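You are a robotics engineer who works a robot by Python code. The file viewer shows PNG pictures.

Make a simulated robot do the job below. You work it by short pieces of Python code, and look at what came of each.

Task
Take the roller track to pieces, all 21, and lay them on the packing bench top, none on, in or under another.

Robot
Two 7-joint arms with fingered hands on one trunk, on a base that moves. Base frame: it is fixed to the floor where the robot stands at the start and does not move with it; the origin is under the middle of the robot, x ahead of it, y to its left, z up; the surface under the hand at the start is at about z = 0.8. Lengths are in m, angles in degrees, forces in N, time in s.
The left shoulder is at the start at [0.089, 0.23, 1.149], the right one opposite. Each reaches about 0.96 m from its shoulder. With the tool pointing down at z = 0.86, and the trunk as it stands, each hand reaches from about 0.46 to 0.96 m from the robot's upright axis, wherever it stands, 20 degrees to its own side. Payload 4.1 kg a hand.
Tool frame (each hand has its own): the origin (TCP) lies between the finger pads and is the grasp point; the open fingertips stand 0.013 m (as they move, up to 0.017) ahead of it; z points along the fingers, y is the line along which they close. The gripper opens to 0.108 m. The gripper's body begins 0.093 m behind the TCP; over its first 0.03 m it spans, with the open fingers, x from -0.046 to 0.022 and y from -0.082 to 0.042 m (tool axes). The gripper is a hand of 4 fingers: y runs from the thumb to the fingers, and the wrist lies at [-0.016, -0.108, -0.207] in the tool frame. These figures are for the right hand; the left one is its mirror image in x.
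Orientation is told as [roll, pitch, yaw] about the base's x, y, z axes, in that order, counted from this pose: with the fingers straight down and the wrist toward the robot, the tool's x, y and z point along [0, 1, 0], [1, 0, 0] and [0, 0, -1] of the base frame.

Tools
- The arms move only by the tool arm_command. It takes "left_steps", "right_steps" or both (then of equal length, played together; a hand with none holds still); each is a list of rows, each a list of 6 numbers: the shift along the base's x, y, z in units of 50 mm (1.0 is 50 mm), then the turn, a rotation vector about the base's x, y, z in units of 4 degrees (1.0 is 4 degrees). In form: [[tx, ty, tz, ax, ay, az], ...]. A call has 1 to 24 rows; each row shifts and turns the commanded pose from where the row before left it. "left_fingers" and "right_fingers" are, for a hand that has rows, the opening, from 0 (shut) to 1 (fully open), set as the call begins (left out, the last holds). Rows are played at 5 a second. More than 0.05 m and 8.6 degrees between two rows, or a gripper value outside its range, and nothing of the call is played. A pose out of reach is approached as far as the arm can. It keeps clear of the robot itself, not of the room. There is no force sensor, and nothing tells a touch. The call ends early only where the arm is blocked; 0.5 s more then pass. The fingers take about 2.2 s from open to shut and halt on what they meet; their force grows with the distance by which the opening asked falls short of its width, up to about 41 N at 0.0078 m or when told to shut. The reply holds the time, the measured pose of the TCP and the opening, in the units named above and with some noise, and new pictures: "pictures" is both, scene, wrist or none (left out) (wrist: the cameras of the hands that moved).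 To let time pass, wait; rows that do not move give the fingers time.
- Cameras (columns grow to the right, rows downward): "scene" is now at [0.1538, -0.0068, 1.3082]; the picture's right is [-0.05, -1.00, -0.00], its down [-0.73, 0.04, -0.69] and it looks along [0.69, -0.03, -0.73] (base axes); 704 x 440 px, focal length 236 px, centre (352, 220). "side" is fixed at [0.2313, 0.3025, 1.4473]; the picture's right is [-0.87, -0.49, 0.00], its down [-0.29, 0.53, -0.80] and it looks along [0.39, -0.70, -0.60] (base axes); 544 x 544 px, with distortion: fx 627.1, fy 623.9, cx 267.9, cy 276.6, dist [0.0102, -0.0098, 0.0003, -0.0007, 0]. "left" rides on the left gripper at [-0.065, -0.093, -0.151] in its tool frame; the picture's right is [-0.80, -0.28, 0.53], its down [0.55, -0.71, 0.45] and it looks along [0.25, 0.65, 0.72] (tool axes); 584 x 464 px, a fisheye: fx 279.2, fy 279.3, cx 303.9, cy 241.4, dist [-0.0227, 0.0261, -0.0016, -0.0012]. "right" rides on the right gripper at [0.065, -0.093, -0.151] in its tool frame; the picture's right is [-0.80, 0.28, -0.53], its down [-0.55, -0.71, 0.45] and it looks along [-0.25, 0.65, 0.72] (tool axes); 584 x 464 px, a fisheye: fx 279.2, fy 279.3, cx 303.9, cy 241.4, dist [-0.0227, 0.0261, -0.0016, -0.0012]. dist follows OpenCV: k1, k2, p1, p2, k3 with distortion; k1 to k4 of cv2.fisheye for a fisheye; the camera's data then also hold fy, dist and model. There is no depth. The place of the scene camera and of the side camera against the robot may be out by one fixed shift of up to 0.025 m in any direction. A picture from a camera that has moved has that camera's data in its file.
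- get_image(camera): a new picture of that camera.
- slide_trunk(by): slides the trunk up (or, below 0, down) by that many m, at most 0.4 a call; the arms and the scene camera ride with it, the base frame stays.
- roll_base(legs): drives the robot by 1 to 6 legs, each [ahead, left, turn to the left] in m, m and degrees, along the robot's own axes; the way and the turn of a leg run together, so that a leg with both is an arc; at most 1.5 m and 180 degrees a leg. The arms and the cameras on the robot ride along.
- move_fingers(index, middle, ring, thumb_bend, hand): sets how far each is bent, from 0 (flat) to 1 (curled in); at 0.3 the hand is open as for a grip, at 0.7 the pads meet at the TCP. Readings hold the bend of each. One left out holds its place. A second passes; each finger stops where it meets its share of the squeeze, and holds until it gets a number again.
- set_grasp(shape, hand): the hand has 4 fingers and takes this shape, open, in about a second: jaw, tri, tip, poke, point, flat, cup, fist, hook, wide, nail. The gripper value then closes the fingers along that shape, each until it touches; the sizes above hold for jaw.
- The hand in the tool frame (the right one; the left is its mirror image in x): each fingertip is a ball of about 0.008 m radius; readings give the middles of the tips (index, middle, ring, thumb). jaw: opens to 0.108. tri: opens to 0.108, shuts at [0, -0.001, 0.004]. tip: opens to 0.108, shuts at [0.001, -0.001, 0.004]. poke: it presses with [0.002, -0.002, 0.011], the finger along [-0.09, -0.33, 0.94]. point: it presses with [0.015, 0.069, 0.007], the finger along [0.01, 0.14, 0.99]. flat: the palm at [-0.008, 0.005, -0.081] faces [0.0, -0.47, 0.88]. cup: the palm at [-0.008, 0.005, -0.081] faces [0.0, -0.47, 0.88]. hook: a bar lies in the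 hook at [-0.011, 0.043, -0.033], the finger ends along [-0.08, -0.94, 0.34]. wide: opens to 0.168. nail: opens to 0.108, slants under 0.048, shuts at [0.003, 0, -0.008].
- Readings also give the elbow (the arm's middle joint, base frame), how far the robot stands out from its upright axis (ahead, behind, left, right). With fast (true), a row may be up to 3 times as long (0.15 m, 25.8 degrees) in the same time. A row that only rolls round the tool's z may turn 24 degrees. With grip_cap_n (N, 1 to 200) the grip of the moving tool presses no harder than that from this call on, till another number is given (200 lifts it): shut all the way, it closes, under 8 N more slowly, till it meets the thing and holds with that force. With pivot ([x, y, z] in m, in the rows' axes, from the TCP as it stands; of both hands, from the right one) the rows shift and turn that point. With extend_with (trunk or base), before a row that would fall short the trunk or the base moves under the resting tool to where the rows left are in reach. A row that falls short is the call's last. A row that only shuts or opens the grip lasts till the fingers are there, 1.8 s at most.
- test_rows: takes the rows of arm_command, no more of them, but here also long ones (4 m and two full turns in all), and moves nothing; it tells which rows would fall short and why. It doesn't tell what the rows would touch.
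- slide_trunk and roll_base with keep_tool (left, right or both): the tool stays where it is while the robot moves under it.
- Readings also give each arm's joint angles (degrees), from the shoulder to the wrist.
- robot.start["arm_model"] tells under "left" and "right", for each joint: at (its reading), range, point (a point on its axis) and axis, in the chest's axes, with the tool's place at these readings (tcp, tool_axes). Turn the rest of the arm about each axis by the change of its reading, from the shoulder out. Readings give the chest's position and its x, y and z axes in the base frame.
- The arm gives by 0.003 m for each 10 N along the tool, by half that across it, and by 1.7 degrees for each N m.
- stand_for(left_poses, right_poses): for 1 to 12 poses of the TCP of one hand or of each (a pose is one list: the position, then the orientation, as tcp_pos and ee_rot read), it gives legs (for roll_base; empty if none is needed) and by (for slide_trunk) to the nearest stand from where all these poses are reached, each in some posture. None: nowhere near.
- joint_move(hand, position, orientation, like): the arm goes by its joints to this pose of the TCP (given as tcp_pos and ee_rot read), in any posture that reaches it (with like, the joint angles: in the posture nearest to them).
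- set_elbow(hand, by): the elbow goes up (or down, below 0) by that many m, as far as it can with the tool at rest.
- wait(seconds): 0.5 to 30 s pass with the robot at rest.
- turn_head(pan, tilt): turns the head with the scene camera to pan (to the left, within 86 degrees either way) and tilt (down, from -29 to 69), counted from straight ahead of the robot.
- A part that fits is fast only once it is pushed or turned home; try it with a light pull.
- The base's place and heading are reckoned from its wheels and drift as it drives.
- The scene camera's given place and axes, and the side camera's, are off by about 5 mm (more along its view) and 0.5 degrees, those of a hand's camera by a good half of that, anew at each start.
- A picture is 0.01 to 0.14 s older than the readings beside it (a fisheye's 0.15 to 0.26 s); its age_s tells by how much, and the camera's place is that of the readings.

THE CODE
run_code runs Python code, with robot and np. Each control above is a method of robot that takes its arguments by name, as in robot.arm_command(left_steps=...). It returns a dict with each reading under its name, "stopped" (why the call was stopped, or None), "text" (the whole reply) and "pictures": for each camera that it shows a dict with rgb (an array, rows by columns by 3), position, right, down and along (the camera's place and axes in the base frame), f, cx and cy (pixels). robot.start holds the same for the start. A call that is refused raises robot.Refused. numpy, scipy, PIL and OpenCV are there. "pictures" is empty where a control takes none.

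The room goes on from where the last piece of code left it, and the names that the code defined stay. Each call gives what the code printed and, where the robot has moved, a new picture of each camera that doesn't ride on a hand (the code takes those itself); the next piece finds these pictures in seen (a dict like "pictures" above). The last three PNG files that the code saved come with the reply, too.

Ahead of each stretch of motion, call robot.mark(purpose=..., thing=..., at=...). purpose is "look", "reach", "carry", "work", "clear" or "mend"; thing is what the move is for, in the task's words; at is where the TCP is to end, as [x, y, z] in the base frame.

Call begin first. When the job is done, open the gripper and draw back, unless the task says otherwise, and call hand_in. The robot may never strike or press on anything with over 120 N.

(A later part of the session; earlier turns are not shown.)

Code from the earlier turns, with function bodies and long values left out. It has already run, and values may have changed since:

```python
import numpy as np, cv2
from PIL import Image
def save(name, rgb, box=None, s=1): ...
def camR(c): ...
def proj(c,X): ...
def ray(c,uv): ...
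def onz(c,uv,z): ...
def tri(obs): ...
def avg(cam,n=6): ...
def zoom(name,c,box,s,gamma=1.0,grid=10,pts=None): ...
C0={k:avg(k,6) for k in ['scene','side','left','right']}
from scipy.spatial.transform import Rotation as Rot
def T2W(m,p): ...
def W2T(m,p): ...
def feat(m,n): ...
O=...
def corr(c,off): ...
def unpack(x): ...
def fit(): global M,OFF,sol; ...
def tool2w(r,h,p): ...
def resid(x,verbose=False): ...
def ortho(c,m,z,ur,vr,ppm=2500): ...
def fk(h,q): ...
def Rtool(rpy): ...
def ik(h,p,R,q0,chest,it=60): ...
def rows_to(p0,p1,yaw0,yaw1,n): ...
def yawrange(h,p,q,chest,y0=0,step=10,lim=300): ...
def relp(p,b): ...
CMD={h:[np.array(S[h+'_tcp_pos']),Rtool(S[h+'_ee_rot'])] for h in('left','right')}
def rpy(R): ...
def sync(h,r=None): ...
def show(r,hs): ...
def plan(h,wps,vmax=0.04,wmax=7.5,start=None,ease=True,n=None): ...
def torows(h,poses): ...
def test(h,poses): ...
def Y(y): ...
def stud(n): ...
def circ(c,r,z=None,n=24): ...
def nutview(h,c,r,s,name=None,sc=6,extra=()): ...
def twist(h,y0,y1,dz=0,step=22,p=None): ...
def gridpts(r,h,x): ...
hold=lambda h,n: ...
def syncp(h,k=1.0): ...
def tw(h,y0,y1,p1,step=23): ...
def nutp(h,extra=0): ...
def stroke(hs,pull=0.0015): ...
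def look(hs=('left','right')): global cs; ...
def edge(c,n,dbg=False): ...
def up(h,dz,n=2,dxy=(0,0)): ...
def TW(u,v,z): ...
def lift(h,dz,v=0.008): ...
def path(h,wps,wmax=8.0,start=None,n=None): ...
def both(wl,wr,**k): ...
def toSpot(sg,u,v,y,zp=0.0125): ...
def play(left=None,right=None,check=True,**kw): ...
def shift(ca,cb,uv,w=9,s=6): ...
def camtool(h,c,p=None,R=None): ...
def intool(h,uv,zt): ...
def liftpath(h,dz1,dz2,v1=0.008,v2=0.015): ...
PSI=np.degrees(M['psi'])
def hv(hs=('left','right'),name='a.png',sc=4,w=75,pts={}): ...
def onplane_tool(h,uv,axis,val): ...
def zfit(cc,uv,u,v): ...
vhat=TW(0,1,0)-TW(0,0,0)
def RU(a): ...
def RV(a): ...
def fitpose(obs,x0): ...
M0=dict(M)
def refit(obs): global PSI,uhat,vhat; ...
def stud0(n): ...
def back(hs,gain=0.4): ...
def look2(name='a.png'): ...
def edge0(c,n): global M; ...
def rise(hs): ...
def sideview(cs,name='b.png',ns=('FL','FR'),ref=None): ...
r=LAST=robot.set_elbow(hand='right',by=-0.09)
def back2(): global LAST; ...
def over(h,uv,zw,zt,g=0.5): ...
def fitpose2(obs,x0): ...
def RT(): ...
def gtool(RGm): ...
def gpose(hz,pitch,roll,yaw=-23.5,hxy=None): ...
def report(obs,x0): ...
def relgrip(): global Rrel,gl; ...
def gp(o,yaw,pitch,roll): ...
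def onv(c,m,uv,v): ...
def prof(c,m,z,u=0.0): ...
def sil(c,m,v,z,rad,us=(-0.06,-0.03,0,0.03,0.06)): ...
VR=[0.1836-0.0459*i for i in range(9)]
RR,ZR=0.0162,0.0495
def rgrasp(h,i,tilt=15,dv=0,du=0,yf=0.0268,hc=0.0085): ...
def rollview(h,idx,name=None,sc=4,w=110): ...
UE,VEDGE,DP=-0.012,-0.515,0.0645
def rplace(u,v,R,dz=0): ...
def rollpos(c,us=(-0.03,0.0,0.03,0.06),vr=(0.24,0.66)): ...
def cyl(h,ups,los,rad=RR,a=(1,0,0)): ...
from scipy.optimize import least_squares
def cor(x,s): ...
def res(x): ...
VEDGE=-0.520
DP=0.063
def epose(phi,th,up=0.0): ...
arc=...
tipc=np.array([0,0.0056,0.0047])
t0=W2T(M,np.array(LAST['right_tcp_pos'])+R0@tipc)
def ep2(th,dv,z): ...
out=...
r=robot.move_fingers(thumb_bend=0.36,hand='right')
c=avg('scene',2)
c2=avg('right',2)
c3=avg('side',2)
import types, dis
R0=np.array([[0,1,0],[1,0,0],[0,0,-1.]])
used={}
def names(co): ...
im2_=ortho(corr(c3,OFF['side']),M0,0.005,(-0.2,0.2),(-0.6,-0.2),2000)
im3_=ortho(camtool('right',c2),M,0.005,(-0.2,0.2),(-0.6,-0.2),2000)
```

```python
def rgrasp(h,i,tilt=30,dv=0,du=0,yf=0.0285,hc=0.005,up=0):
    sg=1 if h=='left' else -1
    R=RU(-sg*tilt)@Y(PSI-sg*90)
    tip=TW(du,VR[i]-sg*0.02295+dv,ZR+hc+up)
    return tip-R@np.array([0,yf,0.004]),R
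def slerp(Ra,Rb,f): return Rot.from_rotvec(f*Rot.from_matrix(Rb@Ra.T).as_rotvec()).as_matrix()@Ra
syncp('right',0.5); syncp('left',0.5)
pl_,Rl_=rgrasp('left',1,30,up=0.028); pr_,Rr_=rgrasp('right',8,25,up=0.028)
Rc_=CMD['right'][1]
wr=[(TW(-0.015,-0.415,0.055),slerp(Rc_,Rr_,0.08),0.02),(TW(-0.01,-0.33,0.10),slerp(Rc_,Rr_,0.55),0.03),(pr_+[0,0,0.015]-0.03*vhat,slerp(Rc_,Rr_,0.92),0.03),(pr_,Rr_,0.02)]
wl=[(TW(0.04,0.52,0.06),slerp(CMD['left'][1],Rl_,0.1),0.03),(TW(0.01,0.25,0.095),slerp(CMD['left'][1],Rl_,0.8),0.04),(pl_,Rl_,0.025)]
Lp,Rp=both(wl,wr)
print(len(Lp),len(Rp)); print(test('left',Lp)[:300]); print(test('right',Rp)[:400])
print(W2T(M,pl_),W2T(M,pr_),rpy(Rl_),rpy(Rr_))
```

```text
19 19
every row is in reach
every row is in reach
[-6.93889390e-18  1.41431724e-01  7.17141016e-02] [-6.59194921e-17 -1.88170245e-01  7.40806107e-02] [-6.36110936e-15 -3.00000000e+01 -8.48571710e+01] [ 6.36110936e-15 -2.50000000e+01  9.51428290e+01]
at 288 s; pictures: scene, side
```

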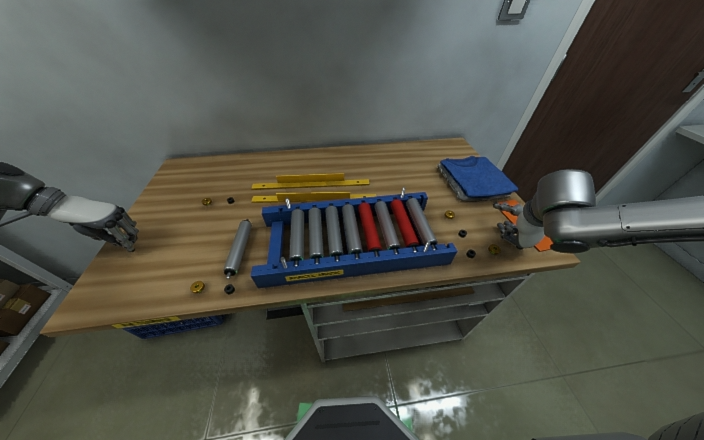

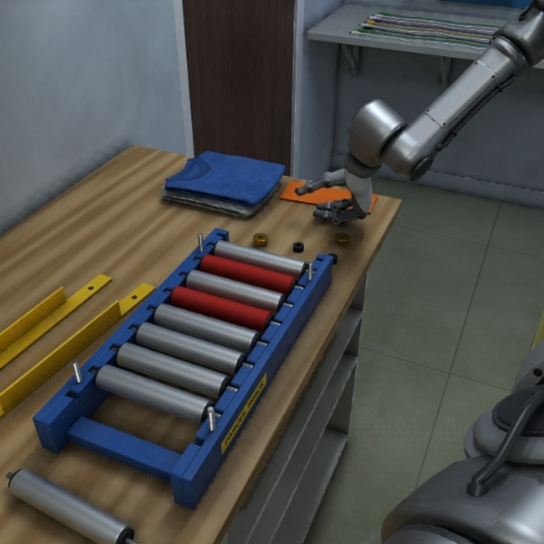

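```python
KP=np.array([[0.009,0.028,0.004],[-0.01,0.028,0.004],[0,-0.03,0.003],[0,0.04,-0.038],[-0.03,0.04,-0.038],[0,-0.05,-0.053],[-0.046,0.042,-0.093],[0.022,0.042,-0.093],[-0.046,-0.082,-0.11],[0.022,-0.082,-0.11],[0.065,-0.093,-0.151],[-0.016,-0.108,-0.207]])
def lows(h,ps,step=2):
    K=KP*([-1,1,1] if h=='left' else [1,1,1])
    for p_,R_ in ps[::step]+[ps[-1]]:
        T_=np.array([W2T(M,p_+R_@k) for k in K]); print(h[0],W2T(M,p_).round(3),'z mm',(T_[:,2]*1000).round().astype(int))
lows('right',Rp)
robot.mark(purpose='reach',thing='rollers (one at each end)',at=list(map(float,pr_)))
play(left=Lp,right=Rp,lf=0.38,rf=0.37)
cl,il=rollview('left',[1,2]); cr,ir=rollview('right',[8,7])
Image.fromarray(il).save('a.png'); Image.fromarray(ir).save('b.png')
```

```text
r [-0.013 -0.424  0.029] z mm [  7   2  50  20  14  99  42  57 147 162 205 232]
r [-0.015 -0.41   0.058] z mm [ 36  34  78  54  51 130  85  92 187 194 235 275]
r [-0.013 -0.388  0.069] z mm [ 48  48  86  73  73 142 115 113 207 206 243 298]
r [-0.012 -0.367  0.08 ] z mm [ 62  64  93  93  96 151 144 136 222 213 249 314]
r [-0.011 -0.346  0.092] z mm [ 77  80  99 113 118 158 171 158 230 217 250 322]
r [-0.009 -0.32   0.099] z mm [ 88  93 101 129 135 159 191 176 229 214 246 320]
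r [-0.006 -0.285  0.096] z mm [ 90  94  92 133 139 147 197 183 212 198 229 300]
r [-0.003 -0.249  0.092] z mm [ 92  95  83 137 141 134 197 187 190 180 211 275]
r [-0.    -0.214  0.087] z mm [ 92  93  74 136 138 119 191 187 165 160 192 245]
r [-0.    -0.188  0.074] z mm [ 82  82  59 125 125 101 176 176 139 139 172 216]
r [-0.    -0.188  0.074] z mm [ 82  82  59 125 125 101 176 176 139 139 172 216]
left t 292.7 pos [0.6105, -0.1087, 0.8776] rot [-0.2, -29.7, -85.2] w 0.0403 err mm [ 0.9 -2.7 -0.9] stopped None
   tips [[-0.0087, 0.0284, 0.0044], [0.0091, 0.0282, 0.0038], [0.0264, -0.0079, -0.0598], [0.002, -0.0289, 0.0031]] q [61.3, 70.2, -85.1, 108.2, -14.0, 29.2, 78.4]
right t 292.7 pos [0.64, -0.4336, 0.8798] rot [0.3, -24.6, 94.9] w 0.0398 err mm [ 0.9  0.7 -1.1] stopped None
   tips [[0.0089, 0.027, 0.0036], [-0.009, 0.0276, 0.0041], [-0.0277, -0.0078, -0.0588], [-0.0021, -0.0283, 0.0029]] q [71.6, 74.9, -78.4, 99.3, 157.6, -53.7, -86.2]
at 293 s; pictures: scene, side, a.png, b.png
```

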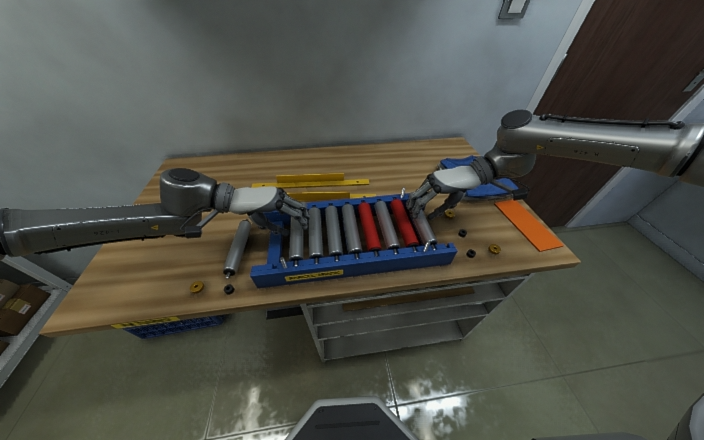

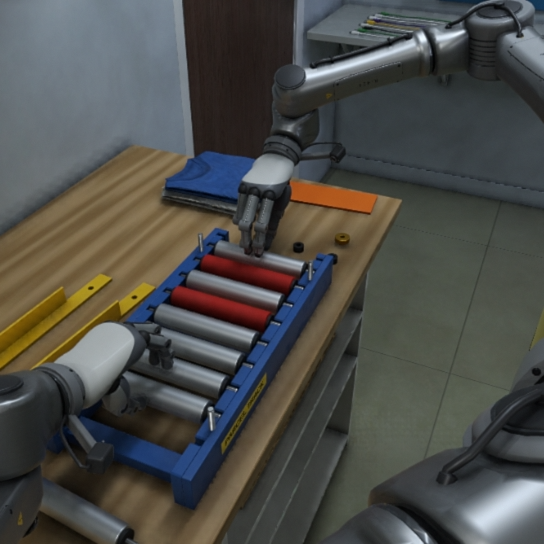

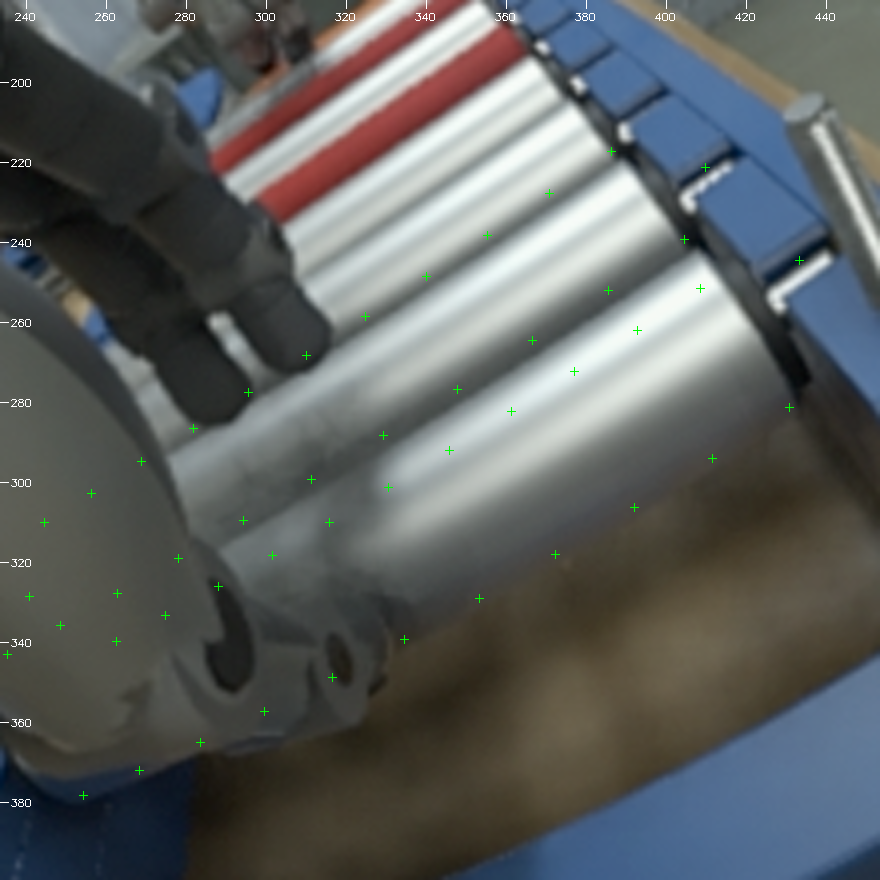

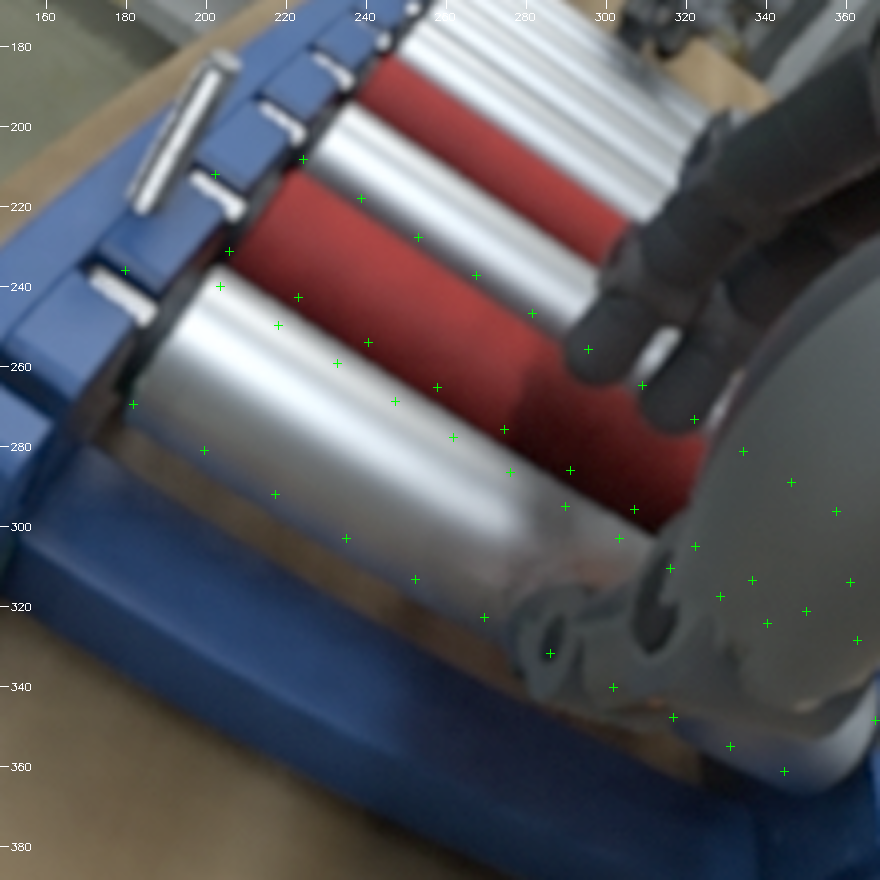

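```python
def fan(h,c,ur=(-0.075,-0.005),ar=(0,85),z=0.055):
    """picture resampled by (u, angle of the ray in the v-z plane)"""
    cc=camtool(h,c); C=W2T(M,cc['position']); sg=1 if h=='left' else -1
    an=np.arange(ar[0],ar[1],0.08); us=np.linspace(ur[0],ur[1],140)
    U,A=np.meshgrid(us,np.radians(an),indexing='ij'); d=(C[2]-z)/np.cos(A)
    X=T2W(M,np.stack([U,C[1]-sg*d*np.sin(A),C[2]-d*np.cos(A)],-1)).reshape(-1,3)
    p=proj(cc,X).reshape(U.shape+(2,)).astype(np.float32)
    im=cv2.remap(c['rgb'],p[...,0],p[...,1],cv2.INTER_CUBIC)
    return im,an,C
def rang(h,C,v,z,r):
    sg=1 if h=='left' else -1; a=np.arctan2(sg*(C[1]-v),C[2]-z); b=np.arcsin(r/np.hypot(C[1]-v,C[2]-z)); return np.degrees([a-b,a+b])
ims=[]
for h_,c_,idx in(('left',cl,[1,2,3,4,5]),('right',cr,[8,7,6,5,4])):
    im_,an,C_=fan(h_,c_,ar=(10,80)); im_=((im_/255.)**0.7*255).astype(np.uint8); im_=cv2.resize(im_,None,fx=1.6,fy=2)
    for a_ in range(10,80,5): x_=int((a_-10)/0.08*1.6); cv2.line(im_,(x_,0),(x_,8),(255,255,255),1); cv2.putText(im_,str(a_),(x_-8,20),0,0.4,(255,255,0),1)
    for i_ in idx:
        for a_ in rang(h_,C_,VR[i_],ZR,RR): x_=int((a_-10)/0.08*1.6); cv2.line(im_,(x_,100),(x_,130),(0,255,0),1)
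        print(h_,i_,rang(h_,C_,VR[i_],ZR,RR).round(2))
    ims.append(im_); print(C_)
Image.fromarray(np.vstack(ims)).save('a.png')
for h_,c_ in(('left',cl),('right',cr)):
    im_,an,C_=fan(h_,c_,ur=(-0.06,-0.025),ar=(10,80)); pf=im_.astype(float).mean(0); g_=np.linalg.norm(np.gradient(np.log(pf+10),axis=0),axis=1)
    from scipy.signal import find_peaks
    k_,_=find_peaks(g_,height=0.01,distance=8); print(h_,[(round(an[k],2),round(g_[k],3)) for k in k_])
```

```text
left 1 [50.41 60.48]
left 2 [57.98 66.28]
left 3 [63.26 70.27]
left 4 [67.12 73.15]
left 5 [70.04 75.32]
[-0.06301547  0.28966107  0.15414696]
right 8 [47.88 57.06]
right 7 [55.28 63.01]
right 6 [60.65 67.26]
right 5 [64.66 70.41]
right 4 [67.75 72.83]
[-0.06214102 -0.34411761  0.17281285]
left [(np.float64(12.56), np.float64(0.092)), (np.float64(13.76), np.float64(0.051)), (np.float64(14.64), np.float64(0.042)), (np.float64(15.6), np.float64(0.037)), (np.float64(16.4), np.float64(0.033)), (np.float64(17.2), np.float64(0.03)), (np.float64(18.16), np.float64(0.026)), (np.float64(19.28), np.float64(0.013)), (np.float64(21.28), np.float64(0.025)), (np.float64(22.32), np.float64(0.027)), (np.float64(23.2), np.float64(0.047)), (np.float64(25.12), np.float64(0.047)), (np.float64(26.16), np.float64(0.097)), (np.float64(27.36), np.float64(0.012)), (np.float64(29.12), np.float64(0.188)), (np.float64(37.44), np.float64(0.192)), (np.float64(38.48), np.float64(0.022)), (np.float64(39.84), np.float64(0.014)), (np.float64(40.88), np.float64(0.021)), (np.float64(43.92), np.float64(0.013)), (np.float64(44.96), np.float64(0.025)), (np.float64(45.84), np.float64(0.034)), (np.float64(47.6), np.float64(0.01)), (np.float64(48.32), np.float64(0.018)), (np.float64(49.04), np.float64(0.016)), (np.float64(49.92), np.float64(0.019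)), (np.float64(50.72), np.float64(0.025)), (np.float64(51.6), np.float64(0.035)), (np.float64(52.24), np.float64(0.017)), (np.float64(54.56), np.float64(0.087)), (np.float64(56.48), np.float64(0.03)), (np.float64(57.52), np.float64(0.054)), (np.float64(59.76), np.float64(0.258)), (np.float64(61.6), np.float64(0.111)), (np.float64(63.04), np.float64(0.036)), (np.float64(63.92), np.float64(0.067)), (np.float64(65.6), np.float64(0.201)), (np.float64(66.32), np.float64(0.152)), (np.float64(67.6), np.float64(0.044)), (np.float64(68.32), np.float64(0.076)), (np.float64(69.44), np.float64(0.171)), (np.float64(71.44), np.float64(0.087)), (np.float64(72.72), np.float64(0.443)), (np.float64(74.72), np.float64(0.367)), (np.float64(75.68), np.float64(0.101)), (np.float64(76.64), np.float64(0.422)), (np.float64(77.84), np.float64(0.339)), (np.float64(79.04), np.float64(0.235)), (np.float64(79.68), np.float64(0.324))]
right [(np.float64(10.96), np.float64(0.029)), (np.float64(12.08), np.float64(0.025)), (np.float64(13.68), np.float64(0.029)), (np.float64(25.84), np.float64(0.01)), (np.float64(32.4), np.float64(0.013)), (np.float64(33.12), np.float64(0.01)), (np.float64(35.2), np.float64(0.072)), (np.float64(35.92), np.float64(0.093)), (np.float64(36.72), np.float64(0.023)), (np.float64(37.92), np.float64(0.011)), (np.float64(38.88), np.float64(0.14)), (np.float64(40.0), np.float64(0.027)), (np.float64(42.64), np.float64(0.028)), (np.float64(43.36), np.float64(0.027)), (np.float64(44.88), np.float64(0.097)), (np.float64(45.84), np.float64(0.014)), (np.float64(46.88), np.float64(0.062)), (np.float64(48.96), np.float64(0.026)), (np.float64(49.76), np.float64(0.019)), (np.float64(51.52), np.float64(0.088)), (np.float64(53.6), np.float64(0.043)), (np.float64(54.48), np.float64(0.03)), (np.float64(56.32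), np.float64(0.475)), (np.float64(57.36), np.float64(0.052)), (np.float64(58.88), np.float64(0.044)), (np.float64(60.24), np.float64(0.016)), (np.float64(62.48), np.float64(0.113)), (np.float64(63.44), np.float64(0.161)), (np.float64(65.12), np.float64(0.063)), (np.float64(65.76), np.float64(0.041)), (np.float64(66.88), np.float64(0.408)), (np.float64(68.88), np.float64(0.027)), (np.float64(69.92), np.float64(0.219)), (np.float64(71.2), np.float64(0.068)), (np.float64(72.56), np.float64(0.119)), (np.float64(73.28), np.float64(0.069)), (np.float64(74.4), np.float64(0.088)), (np.float64(75.92), np.float64(0.054)), (np.float64(77.2), np.float64(0.217))]
at 293 s; pictures: a.png
```

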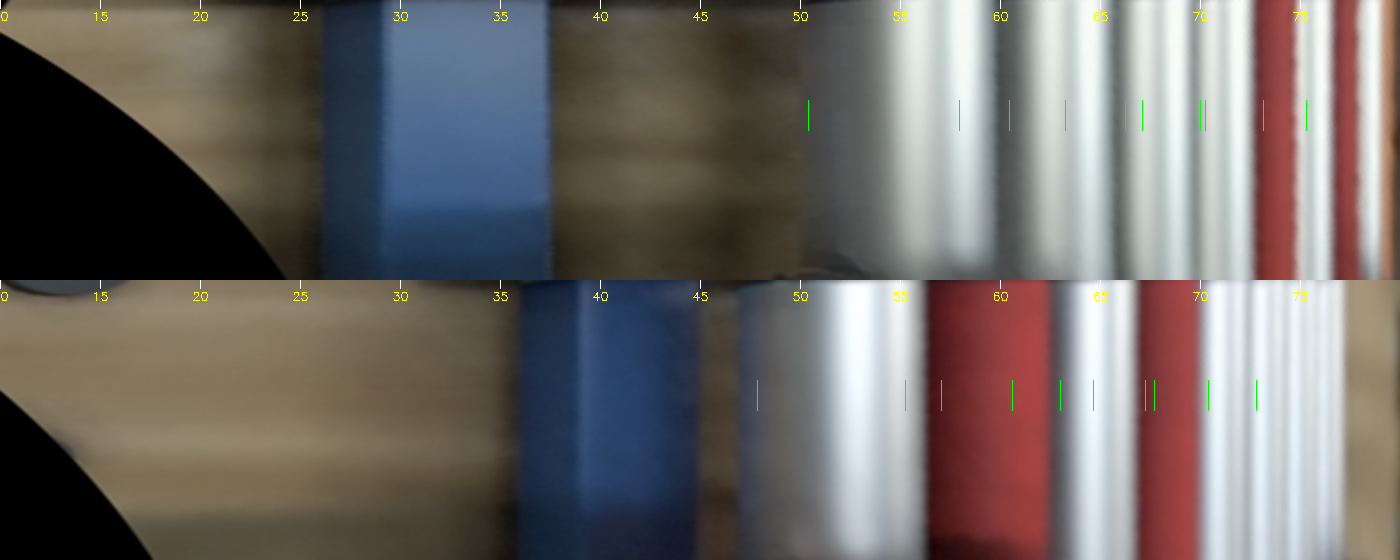

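```python
E_={'left':[(1,0,50.0),(1,1,59.8),(2,1,65.65),(3,1,69.55),(4,1,72.68),(5,1,74.76)],'right':[(8,0,46.88),(8,1,56.32),(7,1,62.52),(6,1,66.88),(5,1,69.95)]}
for h_,c_ in(('left',cl),('right',cr)):
    C_=W2T(M,camtool(h_,c_)['position'])
    s_=least_squares(lambda x:[rang(h_,C_,VR[i]+x[0],ZR+x[1],x[2])[k]-a for i,k,a in E_[h_]],[0,0,RR]); print(h_,(s_.x*1000).round(1),s_.fun.round(2))
    print('  tcp',W2T(M,np.array(LAST[h_+'_tcp_pos'])).round(4),'cmd',W2T(M,CMD[h_][0]).round(4), 'cam tcp', )
for k_ in range(4):
    r_=robot.get_image(camera='left'); print([k for k in r_.keys()] if k_==0 else '', r_['pictures']['left']['position'])
```

```text
left [-2.6 -4.  16.1] [ 0.    0.01 -0.04  0.1  -0.1   0.04]
  tcp [0.0007 0.1387 0.0708] cmd [-0.      0.1414  0.0717] cam tcp
right [-2.7 -1.7 16.6] [ 0.    0.04 -0.06 -0.06  0.09]
  tcp [ 0.0009 -0.1875  0.073 ] cmd [-0.     -0.1882  0.0741] cam tcp
['stopped', 'text', 'taken', 'pictures'] [0.5343 0.0419 0.9653]
 [0.5343 0.0419 0.9653]
 [0.5343 0.0419 0.9653]
 [0.5343 0.0419 0.9653]
at 293 s; pictures: none, as the robot has not moved
```

```python
def tipview(h,c,s=8,w=50):
    cc=camtool(h,c); p=np.array(LAST[h+'_tcp_pos']); R=Rtool(LAST[h+'_ee_rot']); T=np.array(LAST[h+'_fingertips'])[[0,1,3]]
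    pts=[]
    for t in T:
        X=p+R@t; d=X-cc['position']; d/=np.linalg.norm(d); a=np.cross(d,[0,0,1.]); a/=np.linalg.norm(a); b=np.cross(d,a)
        pts+=[X+0.008*(np.cos(k)*a+np.sin(k)*b) for k in np.arange(0,6.28,0.52)]
    u,v=proj(cc,p)[0].round().astype(int)
    return zoom(None,cc,(u-w,v-w-10,u+w,v+w+15),s,0.6,grid=20,pts=np.array(pts))
Image.fromarray(np.hstack([tipview('left',cl,7),tipview('right',cr,7)])).save('a.png')
```

```text
at 293 s; pictures: a.png
```

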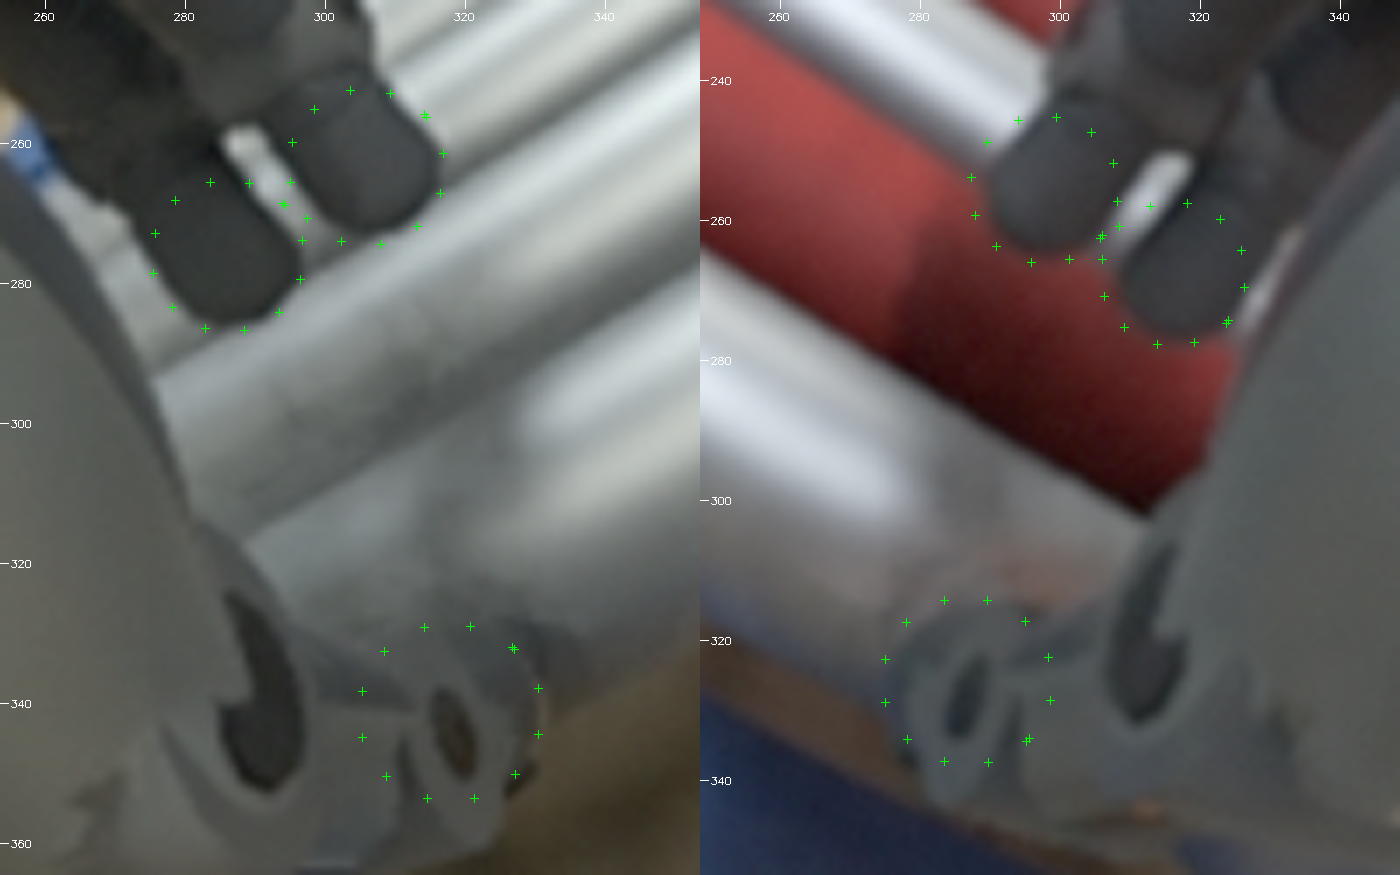

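```python
VR=np.array(VR)-0.0026; ZRh={'left':0.0458,'right':0.0474}; ZR=0.0466
def rgrasp(h,i,tilt=30,dv=0,du=0,yf=0.028,hc=0.0045,up=0):
    sg=1 if h=='left' else -1
    R=RU(-sg*tilt)@Y(PSI-sg*90)
    tip=TW(du,VR[i]-sg*0.02295+dv,ZRh[h]+hc+up)
    return tip-R@np.array([0,yf,0.004]),R
syncp('left',1.0); syncp('right',1.0)
gl_=rgrasp('left',1,30); gr_=rgrasp('right',8,25,yf=0.0274)
Lp,Rp=both([(gl_[0]+[0,0,0.016],gl_[1],0.01),(*gl_,0.006)],[(gr_[0]+[0,0,0.016],gr_[1],0.01),(*gr_,0.006)])
robot.mark(purpose='reach',thing='rollers (one at each end)',at=list(map(float,gl_[0])))
play(left=Lp,right=Rp)
cl=avg('left',2); cr=avg('right',2)
Image.fromarray(np.hstack([tipview('left',cl,7),tipview('right',cr,7)])).save('a.png')
```

```text
left t 294.4 pos [0.6096, -0.108, 0.8484] rot [-0.1, -29.8, -85.2] w 0.04 err mm [-0.3  1.1  1.8] stopped None
   tips [[-0.0087, 0.0284, 0.0044], [0.0091, 0.0261, 0.0044], [0.0264, -0.0079, -0.0598], [0.002, -0.0289, 0.0031]] q [58.0, 68.4, -84.7, 106.6, -14.1, 28.8, 75.5]
right t 294.4 pos [0.6379, -0.4348, 0.852] rot [0.3, -24.8, 94.7] w 0.04 err mm [-1.4  1.1  1.2] stopped None
   tips [[0.0089, 0.027, 0.0036], [-0.009, 0.0269, 0.0043], [-0.0277, -0.0078, -0.0588], [-0.0021, -0.0283, 0.0029]] q [61.4, 73.2, -67.7, 99.5, 150.3, -54.8, -82.7]
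at 294 s; pictures: scene, side, a.png
```

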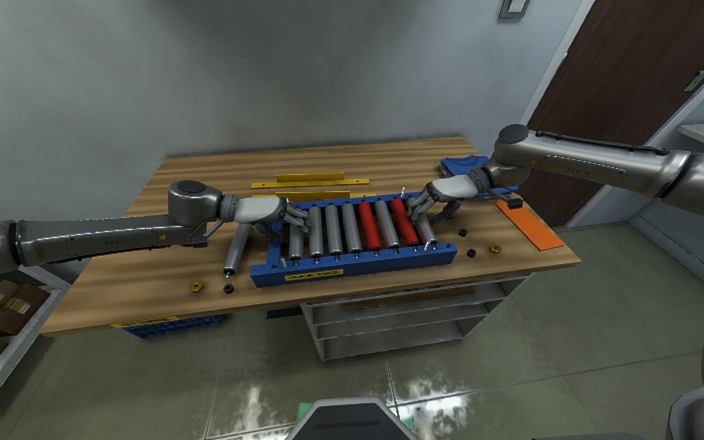

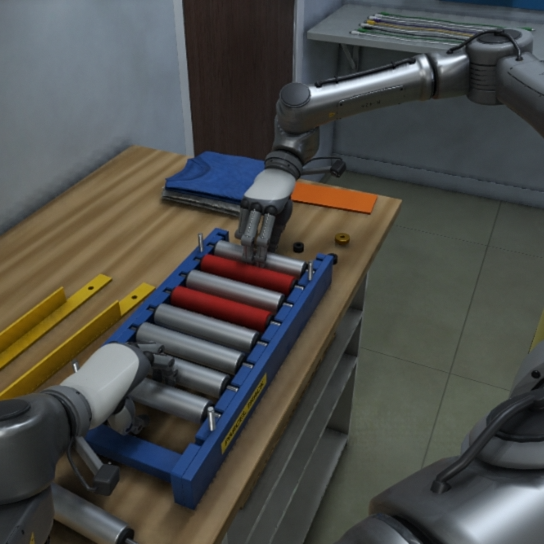

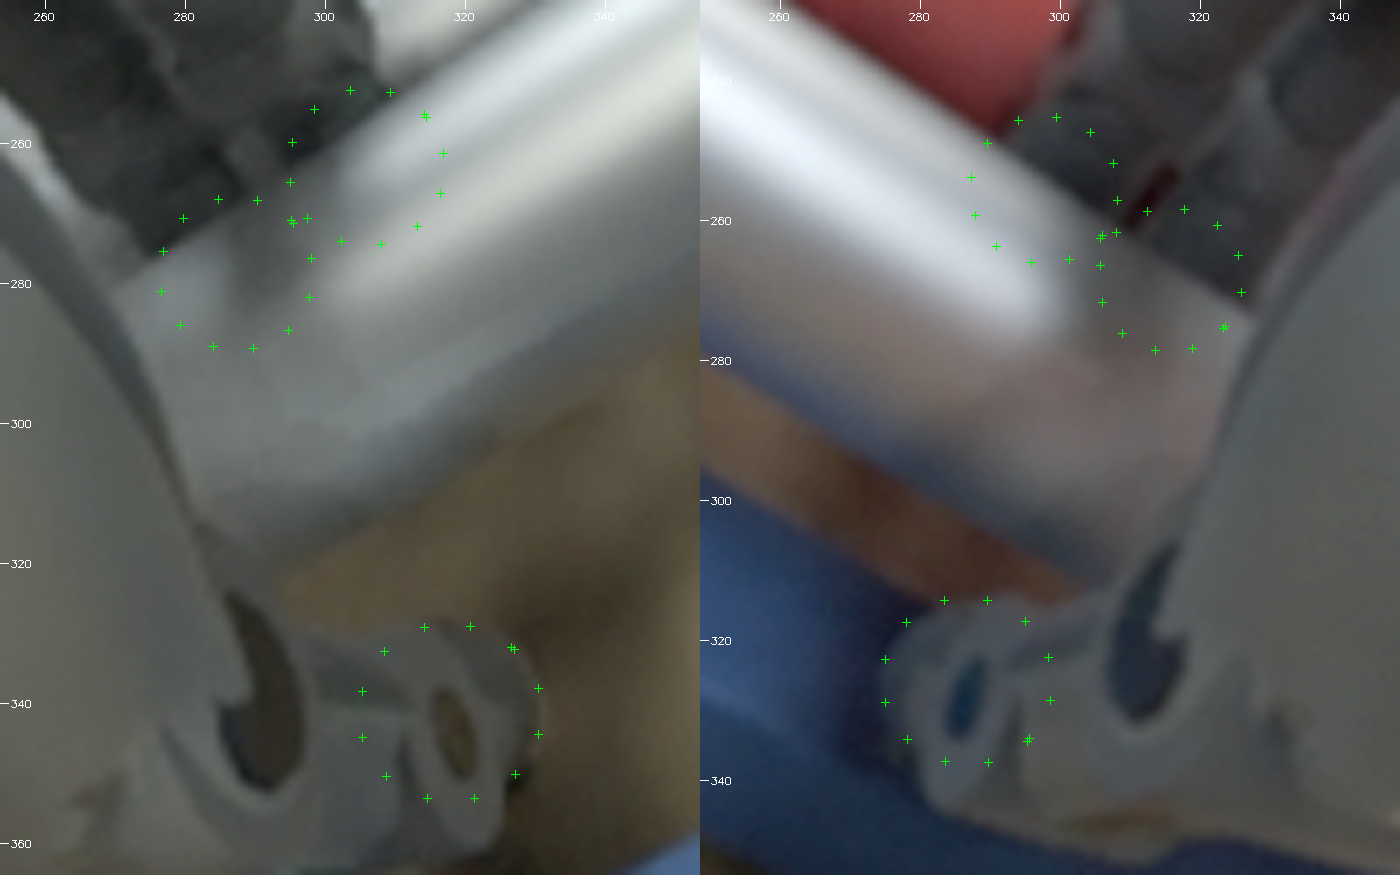

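```python
play(left=hold('left',1),right=hold('right',1),lf=0,rf=0,grip_cap_n=20)
def rolltool(h,c=None,xs=(0.035,0.05,0.065)):
    c=c or avg(h,2); return c
cl=avg('left',2); cr=avg('right',2)
Image.fromarray(np.hstack([tipview('left',cl,7),tipview('right',cr,7)])).save('a.png')
```

```text
left t 296.5 pos [0.6087, -0.1097, 0.8471] rot [-0.2, -29.6, -85.1] w 0.0274 err mm [-1.2 -0.6  0.5] stopped None
   tips [[-0.0088, 0.023, 0.0042], [0.0099, 0.0242, 0.0035], [0.0268, -0.0073, -0.0647], [-0.0005, -0.0155, 0.0018]] q [58.1, 68.3, -84.8, 106.6, -14.2, 28.7, 75.5]
right t 296.5 pos [0.6366, -0.4352, 0.8518] rot [0.3, -24.7, 94.8] w 0.0288 err mm [-2.7  0.7  1. ] stopped None
   tips [[0.0104, 0.0237, 0.0045], [-0.0084, 0.0239, 0.0039], [-0.0273, -0.0073, -0.067], [0.0001, -0.0174, 0.0025]] q [61.4, 73.1, -67.8, 99.5, 150.2, -54.7, -82.7]
at 296 s; pictures: scene, side, a.png
```

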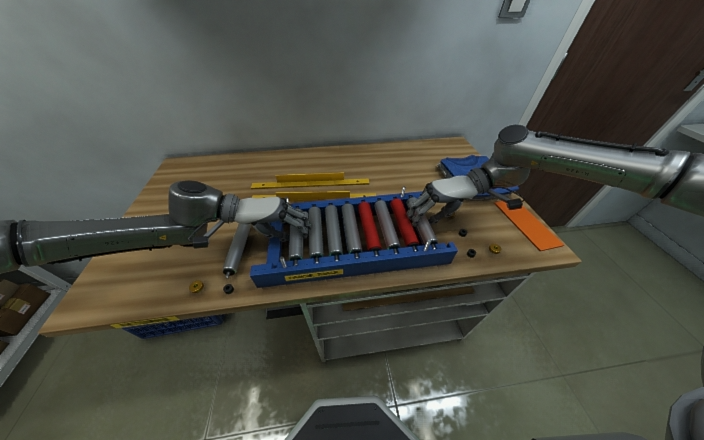

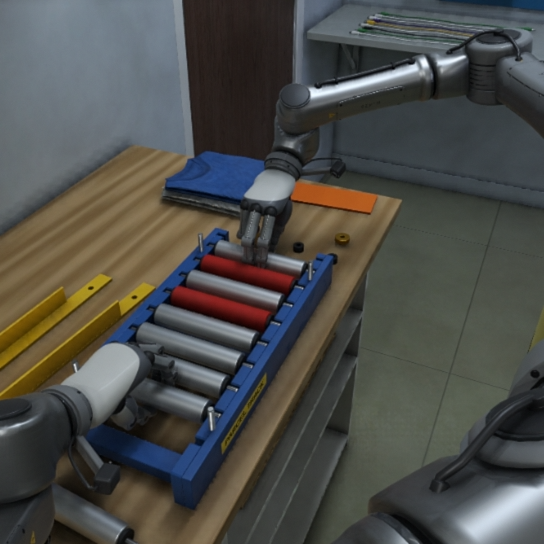

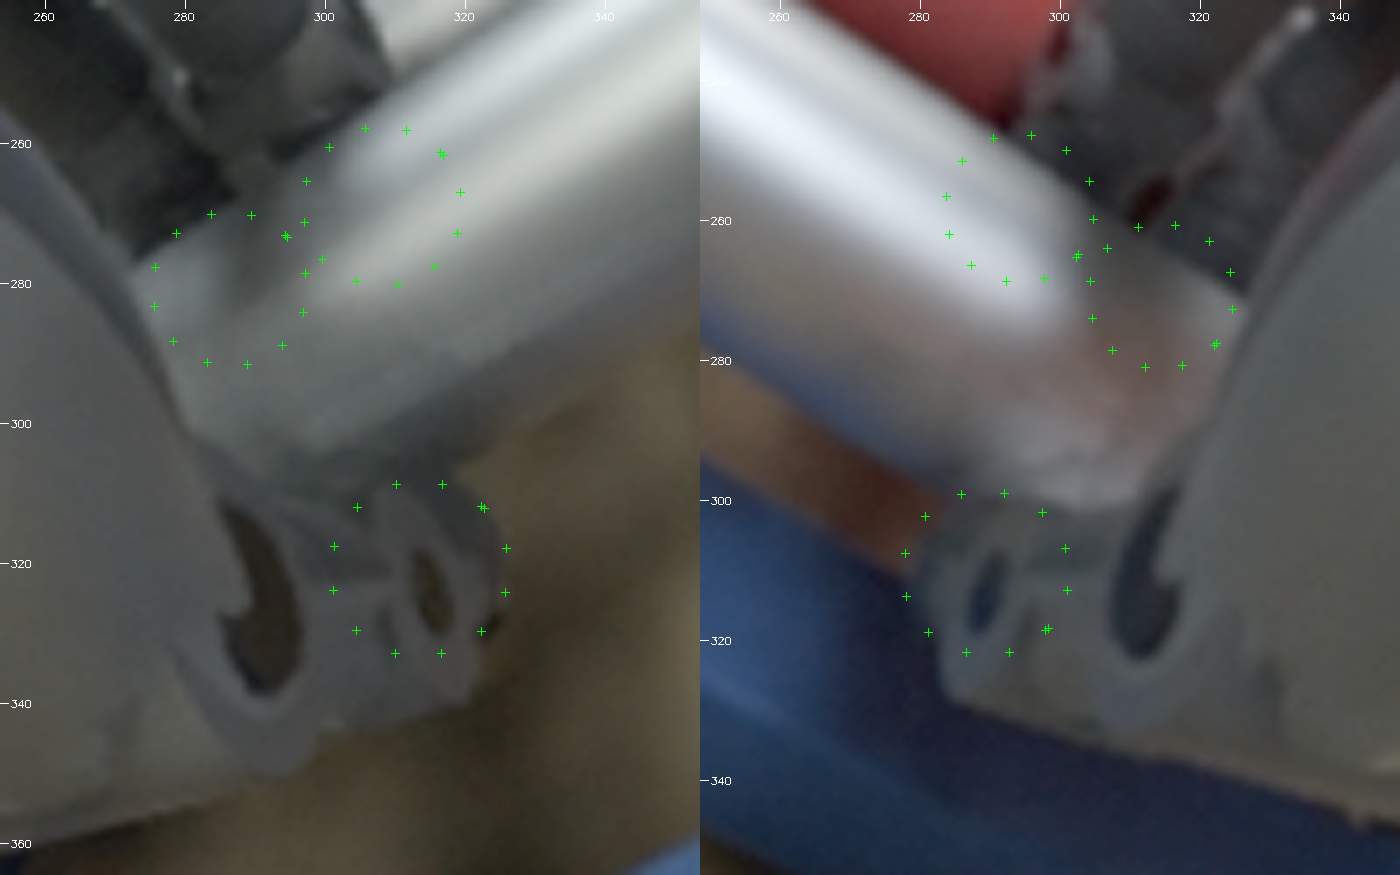

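```python
def rl(h,dz=0.066):
    p,R=CMD[h]; return [(p+[0,0,0.016],R,0.007),(p+[0,0,dz],R,0.02)]
Lp,Rp=both(rl('left'),rl('right'))
robot.mark(purpose='carry',thing='rollers',at=list(map(float,Lp[-1][0])))
play(left=Lp,right=Rp)
cl=avg('left',2); cr=avg('right',2)
Image.fromarray(np.hstack([zoom(None,cl,(180,150,480,420),2.5,0.7,grid=20),zoom(None,cr,(120,150,420,420),2.5,0.7,grid=20)])).save('a.png')
cs=avg('side',2); print(shift(C0['side'],cs,O['side']['rNRob']))
```

```text
left t 298.3 pos [0.6094, -0.1065, 0.9153] rot [-0.2, -29.6, -85.1] w 0.0267 err mm [-0.5  2.6  2.7] stopped None
   tips [[-0.0088, 0.023, 0.0042], [0.0094, 0.023, 0.0029], [0.0272, -0.0041, -0.0711], [-0.0005, -0.0155, 0.0018]] q [64.6, 72.6, -85.2, 110.1, -14.1, 29.8, 81.8]
right t 298.3 pos [0.6386, -0.4338, 0.9164] rot [0.3, -24.7, 94.8] w 0.0288 err mm [-0.7  2.1 -0.4] stopped None
   tips [[0.0089, 0.0232, 0.0039], [-0.0084, 0.0239, 0.0039], [-0.0262, -0.0035, -0.071], [0.0001, -0.0174, 0.0025]] q [61.4, 75.4, -59.9, 102.3, 148.1, -58.0, -74.4]
([0.12, 0.38], 0.97)
at 298 s; pictures: scene, side, a.png
```

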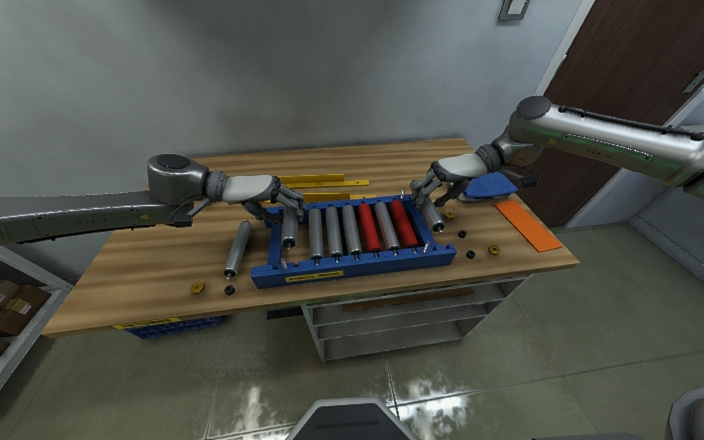

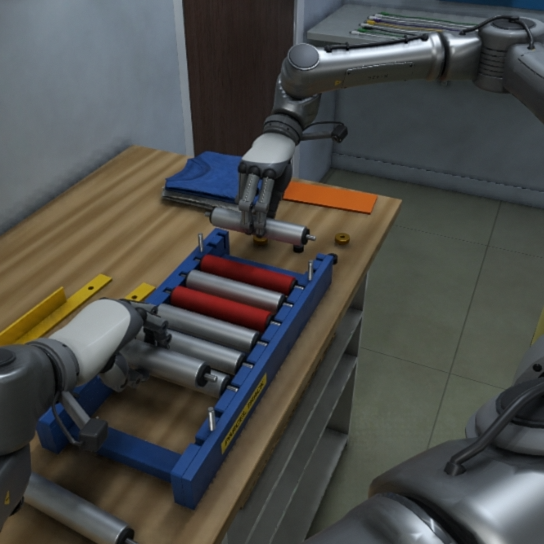

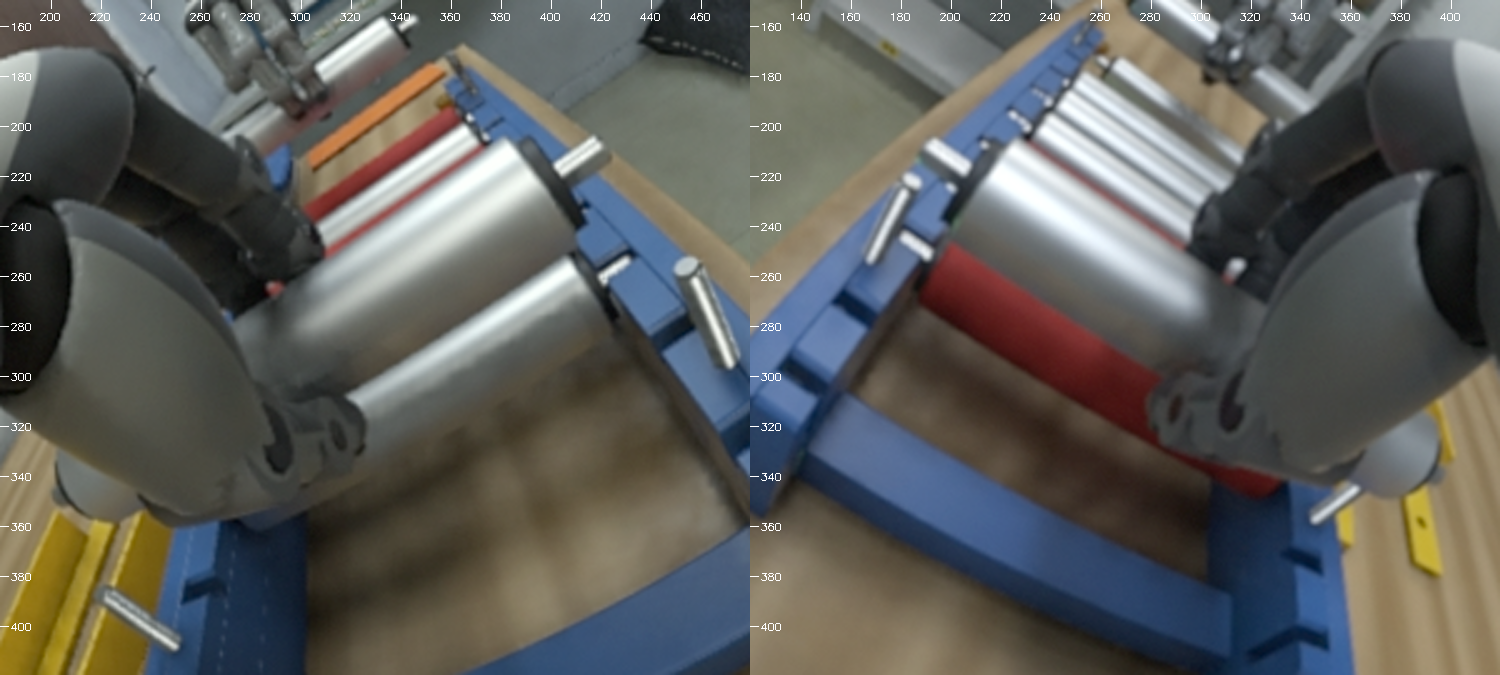

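```python
def rplace(h,u,v,yaw,z=0.0125):
    R=Y(yaw); p=TW(u,v,z)-R@np.array([0,0.0035,0]); return p,R
def rcarry(h,pl,mid=0.7):
    p,R=CMD[h]; q,Rq=pl; d=q-p; d[2]=0; L=np.linalg.norm(d); e=d/L
    return [(p+e*min(0.09,0.4*L),slerp(R,Rq,0.3),0.04),(np.r_[(q-e*0.025)[:2],q[2]+0.055],Rq,0.04),(q+[0,0,0.018],Rq,0.02),(q,Rq,0.007)]
syncp('left',0.4); syncp('right',0.4)
pl_=rplace('left',0.05,0.575,PSI-90); pr_=rplace('right',-0.02,-0.42,PSI+90)
Lp,Rp=both(rcarry('left',pl_),rcarry('right',pr_)); print(len(Lp))
lows('right',Rp); lows('left',Lp,3)
print(test('left',Lp)[:200],test('right',Rp)[:200])
```

```text
17
r [-0.001 -0.202  0.11 ] z mm [117 117  95 161 161 138 212 212 177 177 210 255]
r [-0.006 -0.253  0.11 ] z mm [115 115  97 159 159 143 212 212 186 186 221 268]
r [-0.01  -0.302  0.101] z mm [104 104  91 148 148 141 202 202 188 188 225 276]
r [-0.014 -0.35   0.084] z mm [ 84  84  78 127 127 131 182 182 184 184 223 277]
r [-0.018 -0.399  0.067] z mm [ 63  63  64 105 105 120 160 160 177 177 218 274]
r [-0.019 -0.413  0.046] z mm [ 42  42  43  84  84  99 139 139 156 156 197 253]
r [-0.02  -0.423  0.028] z mm [ 24  24  25  66  66  81 121 121 138 138 179 235]
r [-0.02  -0.423  0.019] z mm [ 15  15  16  57  57  72 112 112 129 129 170 226]
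r [-0.02  -0.423  0.012] z mm [  8   8   9  50  50  66 105 105 122 122 163 220]
r [-0.02  -0.423  0.012] z mm [  8   8   9  50  50  66 105 105 122 122 163 220]
l [0.002 0.158 0.107] z mm [117 117  90 159 159 130 209 209 165 165 196 239]
l [0.015 0.272 0.102] z mm [107 107  89 150 150 136 203 203 180 180 216 265]
l [0.028 0.385 0.088] z mm [ 89  89  79 133 133 131 187 187 180 180 219 271]
l [0.041 0.498 0.074] z mm [ 72  72  69 115 115 124 170 170 179 179 219 274]
l [0.049 0.57  0.043] z mm [ 39  39  40  81  81  96 136 136 153 153 194 250]
l [0.05  0.578 0.016] z mm [ 12  12  13  54  54  69 109 109 126 126 167 223]
l [0.05  0.578 0.012] z mm [  8   8   9  50  50  66 105 105 122 122 163 220]
every row is in reach every row is in reach
at 298 s; pictures: scene, side
```

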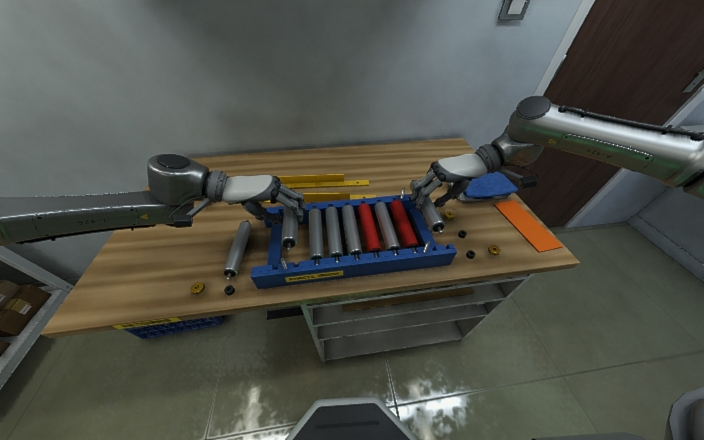

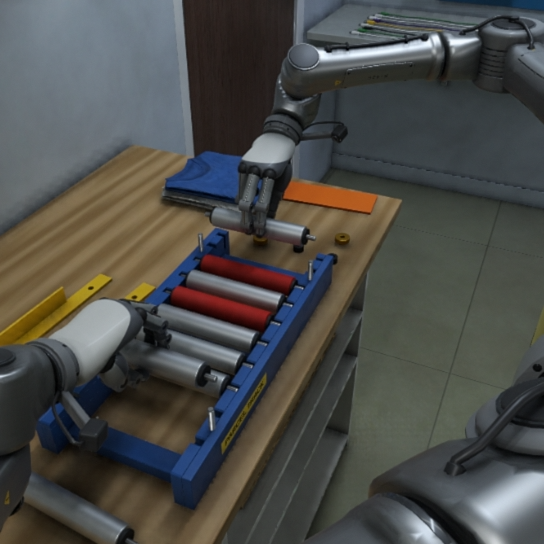

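```python
robot.mark(purpose='carry',thing='rollers',at=list(map(float,pl_[0])))
play(left=Lp,right=Rp)
def two(name='a.png'):
    global cl,cr
    cl=avg('left',2); cr=avg('right',2)
    Image.fromarray(np.hstack([zoom(None,cl,(180,150,480,420),2.5,0.7,grid=20),zoom(None,cr,(120,150,420,420),2.5,0.7,grid=20)])).save(name)
two()
csc=avg('scene',2)
Image.fromarray(np.hstack([zoom(None,csc,(70,170,190,300),6,0.7,grid=20),zoom(None,csc,(460,160,580,290),6,0.7,grid=20)])).save('b.png')
```

```text
left t 302.4 pos [0.6196, 0.3328, 0.8195] rot [0.2, 0.1, -85.1] w 0.0264 err mm [-0.6 -1.   0.2] stopped None
   tips [[-0.0088, 0.023, 0.0042], [0.0094, 0.023, 0.0029], [0.0272, -0.0041, -0.0711], [0.0002, -0.0137, 0.0025]] q [63.4, 85.1, -98.7, 63.1, -25.2, 72.2, 61.5]
right t 302.4 pos [0.6378, -0.6707, 0.8205] rot [0.1, 0.3, 94.7] w 0.0287 err mm [-2.5 -0.2  1.2] stopped None
   tips [[0.0089, 0.0232, 0.0039], [-0.0084, 0.0239, 0.0039], [-0.0262, -0.0035, -0.071], [0.0001, -0.0174, 0.0025]] q [58.9, 82.1, -68.4, 87.8, 131.8, -71.1, -87.2]
at 302 s; pictures: scene, side, a.png, b.png
```

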